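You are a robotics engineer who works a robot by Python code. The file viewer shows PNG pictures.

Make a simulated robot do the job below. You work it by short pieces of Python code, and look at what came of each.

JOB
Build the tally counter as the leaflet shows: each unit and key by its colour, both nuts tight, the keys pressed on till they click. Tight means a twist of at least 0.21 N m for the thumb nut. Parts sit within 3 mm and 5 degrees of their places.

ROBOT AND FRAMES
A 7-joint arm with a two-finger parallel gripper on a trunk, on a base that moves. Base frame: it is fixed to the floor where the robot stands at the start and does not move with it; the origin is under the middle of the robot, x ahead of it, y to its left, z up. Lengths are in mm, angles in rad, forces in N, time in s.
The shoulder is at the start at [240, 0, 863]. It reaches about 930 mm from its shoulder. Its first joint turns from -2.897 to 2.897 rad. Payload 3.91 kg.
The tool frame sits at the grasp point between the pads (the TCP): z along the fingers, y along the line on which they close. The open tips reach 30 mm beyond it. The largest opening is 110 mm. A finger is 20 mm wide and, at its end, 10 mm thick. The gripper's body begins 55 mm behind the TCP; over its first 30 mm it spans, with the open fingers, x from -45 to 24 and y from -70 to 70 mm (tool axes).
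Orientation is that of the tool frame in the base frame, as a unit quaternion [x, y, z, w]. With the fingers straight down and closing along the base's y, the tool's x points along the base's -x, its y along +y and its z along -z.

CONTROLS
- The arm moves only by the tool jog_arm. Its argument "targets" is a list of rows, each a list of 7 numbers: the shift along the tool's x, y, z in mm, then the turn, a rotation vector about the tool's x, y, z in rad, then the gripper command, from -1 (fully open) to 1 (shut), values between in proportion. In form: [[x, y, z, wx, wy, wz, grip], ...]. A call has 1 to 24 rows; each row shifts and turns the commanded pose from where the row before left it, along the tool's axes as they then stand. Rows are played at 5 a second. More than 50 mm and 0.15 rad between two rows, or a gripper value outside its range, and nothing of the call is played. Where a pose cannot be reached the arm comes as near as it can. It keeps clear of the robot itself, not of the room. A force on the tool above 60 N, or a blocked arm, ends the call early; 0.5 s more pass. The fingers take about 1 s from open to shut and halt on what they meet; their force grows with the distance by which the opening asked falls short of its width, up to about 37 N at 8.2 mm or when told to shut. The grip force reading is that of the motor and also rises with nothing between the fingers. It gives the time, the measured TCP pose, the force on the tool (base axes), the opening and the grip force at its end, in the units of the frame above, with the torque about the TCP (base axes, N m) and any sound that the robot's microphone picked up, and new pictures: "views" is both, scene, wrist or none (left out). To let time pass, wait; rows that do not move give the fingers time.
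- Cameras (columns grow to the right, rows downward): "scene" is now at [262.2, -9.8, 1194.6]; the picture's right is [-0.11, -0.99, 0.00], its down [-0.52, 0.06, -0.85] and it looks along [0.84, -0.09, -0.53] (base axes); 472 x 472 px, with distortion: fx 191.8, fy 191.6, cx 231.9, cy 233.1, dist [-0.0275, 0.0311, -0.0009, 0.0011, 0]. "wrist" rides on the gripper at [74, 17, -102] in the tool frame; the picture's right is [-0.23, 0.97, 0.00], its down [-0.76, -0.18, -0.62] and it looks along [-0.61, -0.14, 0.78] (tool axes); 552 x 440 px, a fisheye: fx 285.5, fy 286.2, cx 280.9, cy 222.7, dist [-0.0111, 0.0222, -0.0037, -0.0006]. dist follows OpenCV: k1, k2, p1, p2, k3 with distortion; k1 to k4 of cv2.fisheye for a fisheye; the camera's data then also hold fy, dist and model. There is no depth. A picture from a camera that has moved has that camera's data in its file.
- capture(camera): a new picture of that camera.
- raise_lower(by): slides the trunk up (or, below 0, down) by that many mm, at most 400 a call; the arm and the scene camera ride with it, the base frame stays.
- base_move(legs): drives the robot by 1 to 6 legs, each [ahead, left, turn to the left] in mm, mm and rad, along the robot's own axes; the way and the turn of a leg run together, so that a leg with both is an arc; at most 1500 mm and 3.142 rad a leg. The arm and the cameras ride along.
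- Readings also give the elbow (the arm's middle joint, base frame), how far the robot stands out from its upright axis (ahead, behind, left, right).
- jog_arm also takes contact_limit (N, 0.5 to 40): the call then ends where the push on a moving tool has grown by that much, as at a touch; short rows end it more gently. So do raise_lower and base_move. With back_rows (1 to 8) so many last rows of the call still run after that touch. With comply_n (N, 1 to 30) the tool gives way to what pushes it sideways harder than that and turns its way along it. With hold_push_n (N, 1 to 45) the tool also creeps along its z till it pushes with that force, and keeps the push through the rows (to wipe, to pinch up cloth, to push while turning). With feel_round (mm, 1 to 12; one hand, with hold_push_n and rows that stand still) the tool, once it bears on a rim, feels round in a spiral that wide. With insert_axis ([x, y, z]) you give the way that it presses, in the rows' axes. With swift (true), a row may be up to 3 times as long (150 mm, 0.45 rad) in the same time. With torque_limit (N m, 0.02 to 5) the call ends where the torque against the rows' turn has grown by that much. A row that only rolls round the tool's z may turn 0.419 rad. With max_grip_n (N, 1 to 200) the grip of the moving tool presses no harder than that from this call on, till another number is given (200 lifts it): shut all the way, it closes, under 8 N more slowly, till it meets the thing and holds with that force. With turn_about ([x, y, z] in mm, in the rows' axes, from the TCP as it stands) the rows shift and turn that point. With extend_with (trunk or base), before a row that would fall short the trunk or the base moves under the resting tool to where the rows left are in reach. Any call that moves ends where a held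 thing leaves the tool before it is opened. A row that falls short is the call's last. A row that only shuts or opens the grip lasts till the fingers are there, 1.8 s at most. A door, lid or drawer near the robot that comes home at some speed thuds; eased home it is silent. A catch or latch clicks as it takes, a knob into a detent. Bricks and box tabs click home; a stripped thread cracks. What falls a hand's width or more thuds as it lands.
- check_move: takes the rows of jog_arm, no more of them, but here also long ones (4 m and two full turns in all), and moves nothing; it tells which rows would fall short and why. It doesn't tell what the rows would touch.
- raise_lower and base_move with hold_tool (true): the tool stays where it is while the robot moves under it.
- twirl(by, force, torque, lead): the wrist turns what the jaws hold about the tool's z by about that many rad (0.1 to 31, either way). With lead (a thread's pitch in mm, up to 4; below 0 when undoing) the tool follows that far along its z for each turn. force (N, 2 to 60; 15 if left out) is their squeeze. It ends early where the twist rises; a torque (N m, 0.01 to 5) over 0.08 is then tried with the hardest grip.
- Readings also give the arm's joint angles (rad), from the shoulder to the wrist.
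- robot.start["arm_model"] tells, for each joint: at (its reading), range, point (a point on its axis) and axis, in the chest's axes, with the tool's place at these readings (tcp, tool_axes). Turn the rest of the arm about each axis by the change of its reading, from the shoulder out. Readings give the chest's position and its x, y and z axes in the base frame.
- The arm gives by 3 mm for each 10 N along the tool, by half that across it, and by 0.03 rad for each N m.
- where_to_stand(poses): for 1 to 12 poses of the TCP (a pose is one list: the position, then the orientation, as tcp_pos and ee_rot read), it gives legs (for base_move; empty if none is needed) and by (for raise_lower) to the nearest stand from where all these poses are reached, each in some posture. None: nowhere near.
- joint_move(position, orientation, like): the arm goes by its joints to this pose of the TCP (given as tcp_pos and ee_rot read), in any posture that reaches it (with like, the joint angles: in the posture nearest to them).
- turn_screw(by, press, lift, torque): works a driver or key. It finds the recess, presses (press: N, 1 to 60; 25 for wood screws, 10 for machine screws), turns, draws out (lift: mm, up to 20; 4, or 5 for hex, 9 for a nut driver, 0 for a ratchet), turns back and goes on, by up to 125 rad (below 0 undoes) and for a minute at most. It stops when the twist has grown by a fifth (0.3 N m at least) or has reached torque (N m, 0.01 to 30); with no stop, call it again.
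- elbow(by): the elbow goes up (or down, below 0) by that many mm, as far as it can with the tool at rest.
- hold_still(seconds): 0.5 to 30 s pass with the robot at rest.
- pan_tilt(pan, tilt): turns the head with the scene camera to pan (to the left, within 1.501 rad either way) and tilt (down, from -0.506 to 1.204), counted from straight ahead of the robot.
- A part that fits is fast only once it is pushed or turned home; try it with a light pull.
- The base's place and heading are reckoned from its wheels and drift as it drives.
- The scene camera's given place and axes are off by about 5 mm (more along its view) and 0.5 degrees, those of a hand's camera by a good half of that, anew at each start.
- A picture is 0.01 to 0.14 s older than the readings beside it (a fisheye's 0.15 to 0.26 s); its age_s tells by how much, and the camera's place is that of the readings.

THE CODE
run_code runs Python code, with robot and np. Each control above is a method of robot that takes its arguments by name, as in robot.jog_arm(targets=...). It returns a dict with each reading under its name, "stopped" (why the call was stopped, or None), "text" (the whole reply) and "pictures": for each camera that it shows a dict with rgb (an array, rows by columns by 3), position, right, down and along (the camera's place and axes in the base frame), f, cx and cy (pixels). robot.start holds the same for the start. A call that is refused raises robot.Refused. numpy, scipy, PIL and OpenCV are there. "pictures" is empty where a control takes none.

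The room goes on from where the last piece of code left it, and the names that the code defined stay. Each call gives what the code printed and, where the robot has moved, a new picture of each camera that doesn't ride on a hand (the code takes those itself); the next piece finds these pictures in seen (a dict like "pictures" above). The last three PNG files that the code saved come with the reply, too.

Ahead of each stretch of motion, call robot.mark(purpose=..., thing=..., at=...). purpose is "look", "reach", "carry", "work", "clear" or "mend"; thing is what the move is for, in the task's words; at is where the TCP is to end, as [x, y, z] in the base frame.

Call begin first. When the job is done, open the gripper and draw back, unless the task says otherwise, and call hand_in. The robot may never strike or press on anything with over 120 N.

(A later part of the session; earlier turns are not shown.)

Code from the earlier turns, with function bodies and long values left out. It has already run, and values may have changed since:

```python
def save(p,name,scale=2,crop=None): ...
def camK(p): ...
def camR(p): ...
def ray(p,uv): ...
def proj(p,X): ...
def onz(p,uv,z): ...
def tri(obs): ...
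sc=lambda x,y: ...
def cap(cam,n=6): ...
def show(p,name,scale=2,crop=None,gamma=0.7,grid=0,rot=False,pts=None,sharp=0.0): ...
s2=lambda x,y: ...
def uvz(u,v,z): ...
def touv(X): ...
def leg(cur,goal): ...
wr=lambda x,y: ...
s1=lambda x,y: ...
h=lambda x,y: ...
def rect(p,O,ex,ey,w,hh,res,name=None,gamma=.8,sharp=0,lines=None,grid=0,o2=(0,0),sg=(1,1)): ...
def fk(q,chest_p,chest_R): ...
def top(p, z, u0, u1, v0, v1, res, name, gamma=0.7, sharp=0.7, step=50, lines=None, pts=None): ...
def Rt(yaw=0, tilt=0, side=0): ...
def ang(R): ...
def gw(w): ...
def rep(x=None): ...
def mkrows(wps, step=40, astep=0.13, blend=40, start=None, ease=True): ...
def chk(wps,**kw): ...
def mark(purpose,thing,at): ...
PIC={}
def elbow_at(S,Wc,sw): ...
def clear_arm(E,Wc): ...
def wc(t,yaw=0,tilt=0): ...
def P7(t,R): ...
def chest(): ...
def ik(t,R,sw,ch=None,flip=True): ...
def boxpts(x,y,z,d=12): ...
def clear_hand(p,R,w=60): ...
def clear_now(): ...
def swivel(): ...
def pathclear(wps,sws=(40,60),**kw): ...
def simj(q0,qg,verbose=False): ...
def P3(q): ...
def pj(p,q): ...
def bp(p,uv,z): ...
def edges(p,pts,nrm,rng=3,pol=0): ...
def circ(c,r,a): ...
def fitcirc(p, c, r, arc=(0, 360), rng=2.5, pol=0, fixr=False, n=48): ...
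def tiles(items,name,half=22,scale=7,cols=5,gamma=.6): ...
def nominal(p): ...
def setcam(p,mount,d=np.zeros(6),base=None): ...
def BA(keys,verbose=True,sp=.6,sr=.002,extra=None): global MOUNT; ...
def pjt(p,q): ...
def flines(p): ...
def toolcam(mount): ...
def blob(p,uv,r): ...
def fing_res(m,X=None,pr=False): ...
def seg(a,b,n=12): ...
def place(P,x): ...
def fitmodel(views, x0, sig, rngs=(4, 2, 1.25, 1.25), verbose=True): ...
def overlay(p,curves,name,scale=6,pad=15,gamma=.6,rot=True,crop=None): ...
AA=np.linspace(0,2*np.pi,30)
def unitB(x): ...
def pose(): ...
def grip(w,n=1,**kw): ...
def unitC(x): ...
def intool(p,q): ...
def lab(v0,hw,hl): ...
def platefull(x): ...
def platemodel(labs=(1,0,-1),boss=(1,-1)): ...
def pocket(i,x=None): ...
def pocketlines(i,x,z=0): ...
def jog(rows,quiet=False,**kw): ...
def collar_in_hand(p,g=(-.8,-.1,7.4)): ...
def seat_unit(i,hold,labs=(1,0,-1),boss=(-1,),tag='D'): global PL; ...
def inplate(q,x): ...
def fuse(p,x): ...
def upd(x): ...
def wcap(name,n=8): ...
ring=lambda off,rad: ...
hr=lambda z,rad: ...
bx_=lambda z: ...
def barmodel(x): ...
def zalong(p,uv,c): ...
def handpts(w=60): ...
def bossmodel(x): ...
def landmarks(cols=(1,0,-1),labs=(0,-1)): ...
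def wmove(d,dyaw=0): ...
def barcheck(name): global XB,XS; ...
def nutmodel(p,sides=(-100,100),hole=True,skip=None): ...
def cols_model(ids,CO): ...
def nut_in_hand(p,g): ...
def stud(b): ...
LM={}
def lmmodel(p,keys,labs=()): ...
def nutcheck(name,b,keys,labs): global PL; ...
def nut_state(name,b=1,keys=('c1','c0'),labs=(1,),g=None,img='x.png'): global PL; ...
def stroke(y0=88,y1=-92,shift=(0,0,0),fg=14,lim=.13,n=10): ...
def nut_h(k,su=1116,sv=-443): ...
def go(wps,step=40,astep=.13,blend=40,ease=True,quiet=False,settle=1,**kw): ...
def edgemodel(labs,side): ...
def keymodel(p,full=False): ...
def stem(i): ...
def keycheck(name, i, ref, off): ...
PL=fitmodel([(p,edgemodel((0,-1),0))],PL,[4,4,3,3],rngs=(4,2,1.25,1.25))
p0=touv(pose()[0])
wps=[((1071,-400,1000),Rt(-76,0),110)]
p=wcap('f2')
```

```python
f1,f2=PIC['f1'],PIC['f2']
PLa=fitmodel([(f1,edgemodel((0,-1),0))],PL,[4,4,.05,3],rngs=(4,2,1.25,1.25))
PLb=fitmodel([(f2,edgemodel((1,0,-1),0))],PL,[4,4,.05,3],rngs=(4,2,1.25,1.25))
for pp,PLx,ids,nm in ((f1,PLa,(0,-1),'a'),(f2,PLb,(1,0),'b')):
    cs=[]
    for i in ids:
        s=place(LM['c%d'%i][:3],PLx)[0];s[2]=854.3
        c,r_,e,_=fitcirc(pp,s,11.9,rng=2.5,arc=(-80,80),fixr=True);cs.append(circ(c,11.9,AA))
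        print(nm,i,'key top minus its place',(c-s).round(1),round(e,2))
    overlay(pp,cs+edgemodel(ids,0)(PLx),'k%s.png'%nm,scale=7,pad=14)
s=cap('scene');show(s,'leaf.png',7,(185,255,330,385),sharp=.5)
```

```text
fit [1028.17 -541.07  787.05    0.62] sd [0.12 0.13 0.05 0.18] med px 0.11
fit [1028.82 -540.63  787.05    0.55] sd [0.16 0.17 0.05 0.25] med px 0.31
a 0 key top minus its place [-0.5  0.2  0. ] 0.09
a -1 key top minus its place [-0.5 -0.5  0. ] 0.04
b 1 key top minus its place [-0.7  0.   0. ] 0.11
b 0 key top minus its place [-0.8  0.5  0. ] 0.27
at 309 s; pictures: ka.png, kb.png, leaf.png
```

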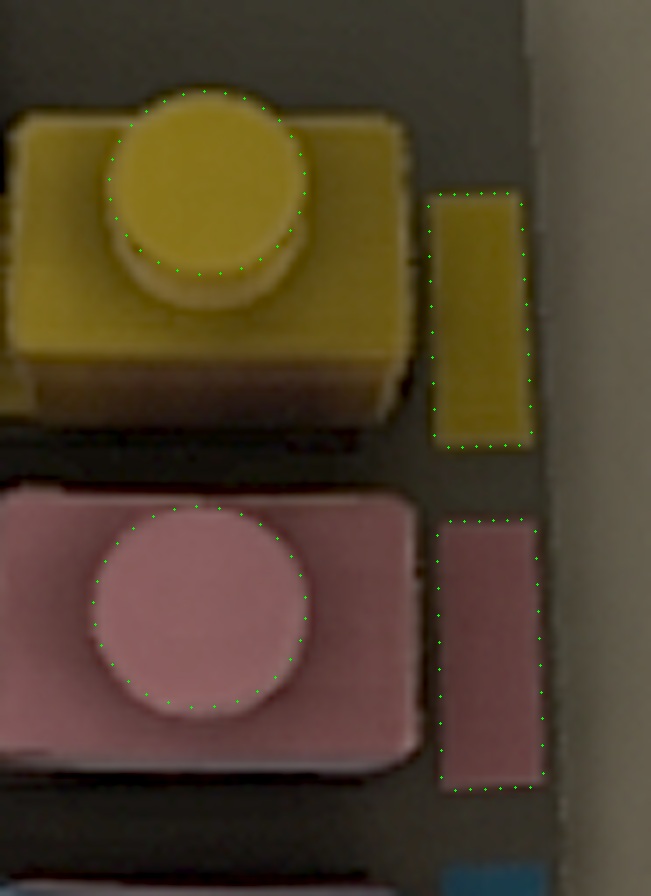

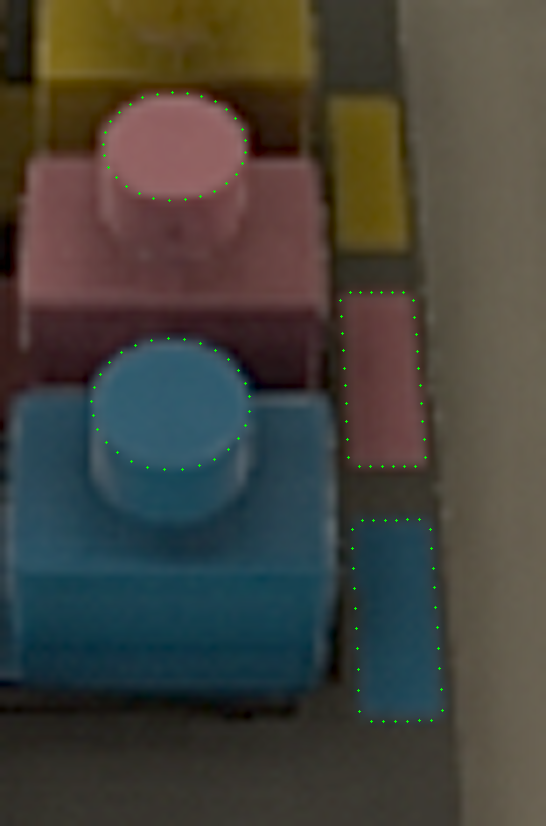

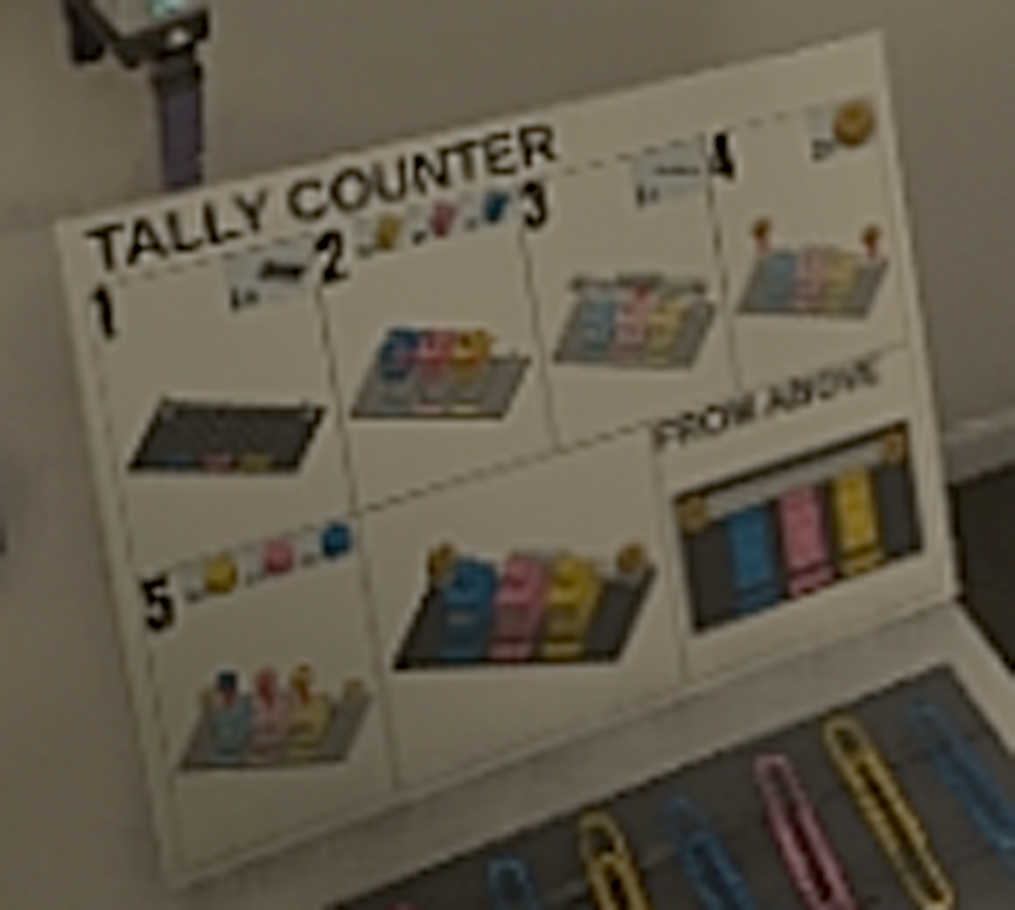

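Request:
hand_in()

```text
Handed in.
```

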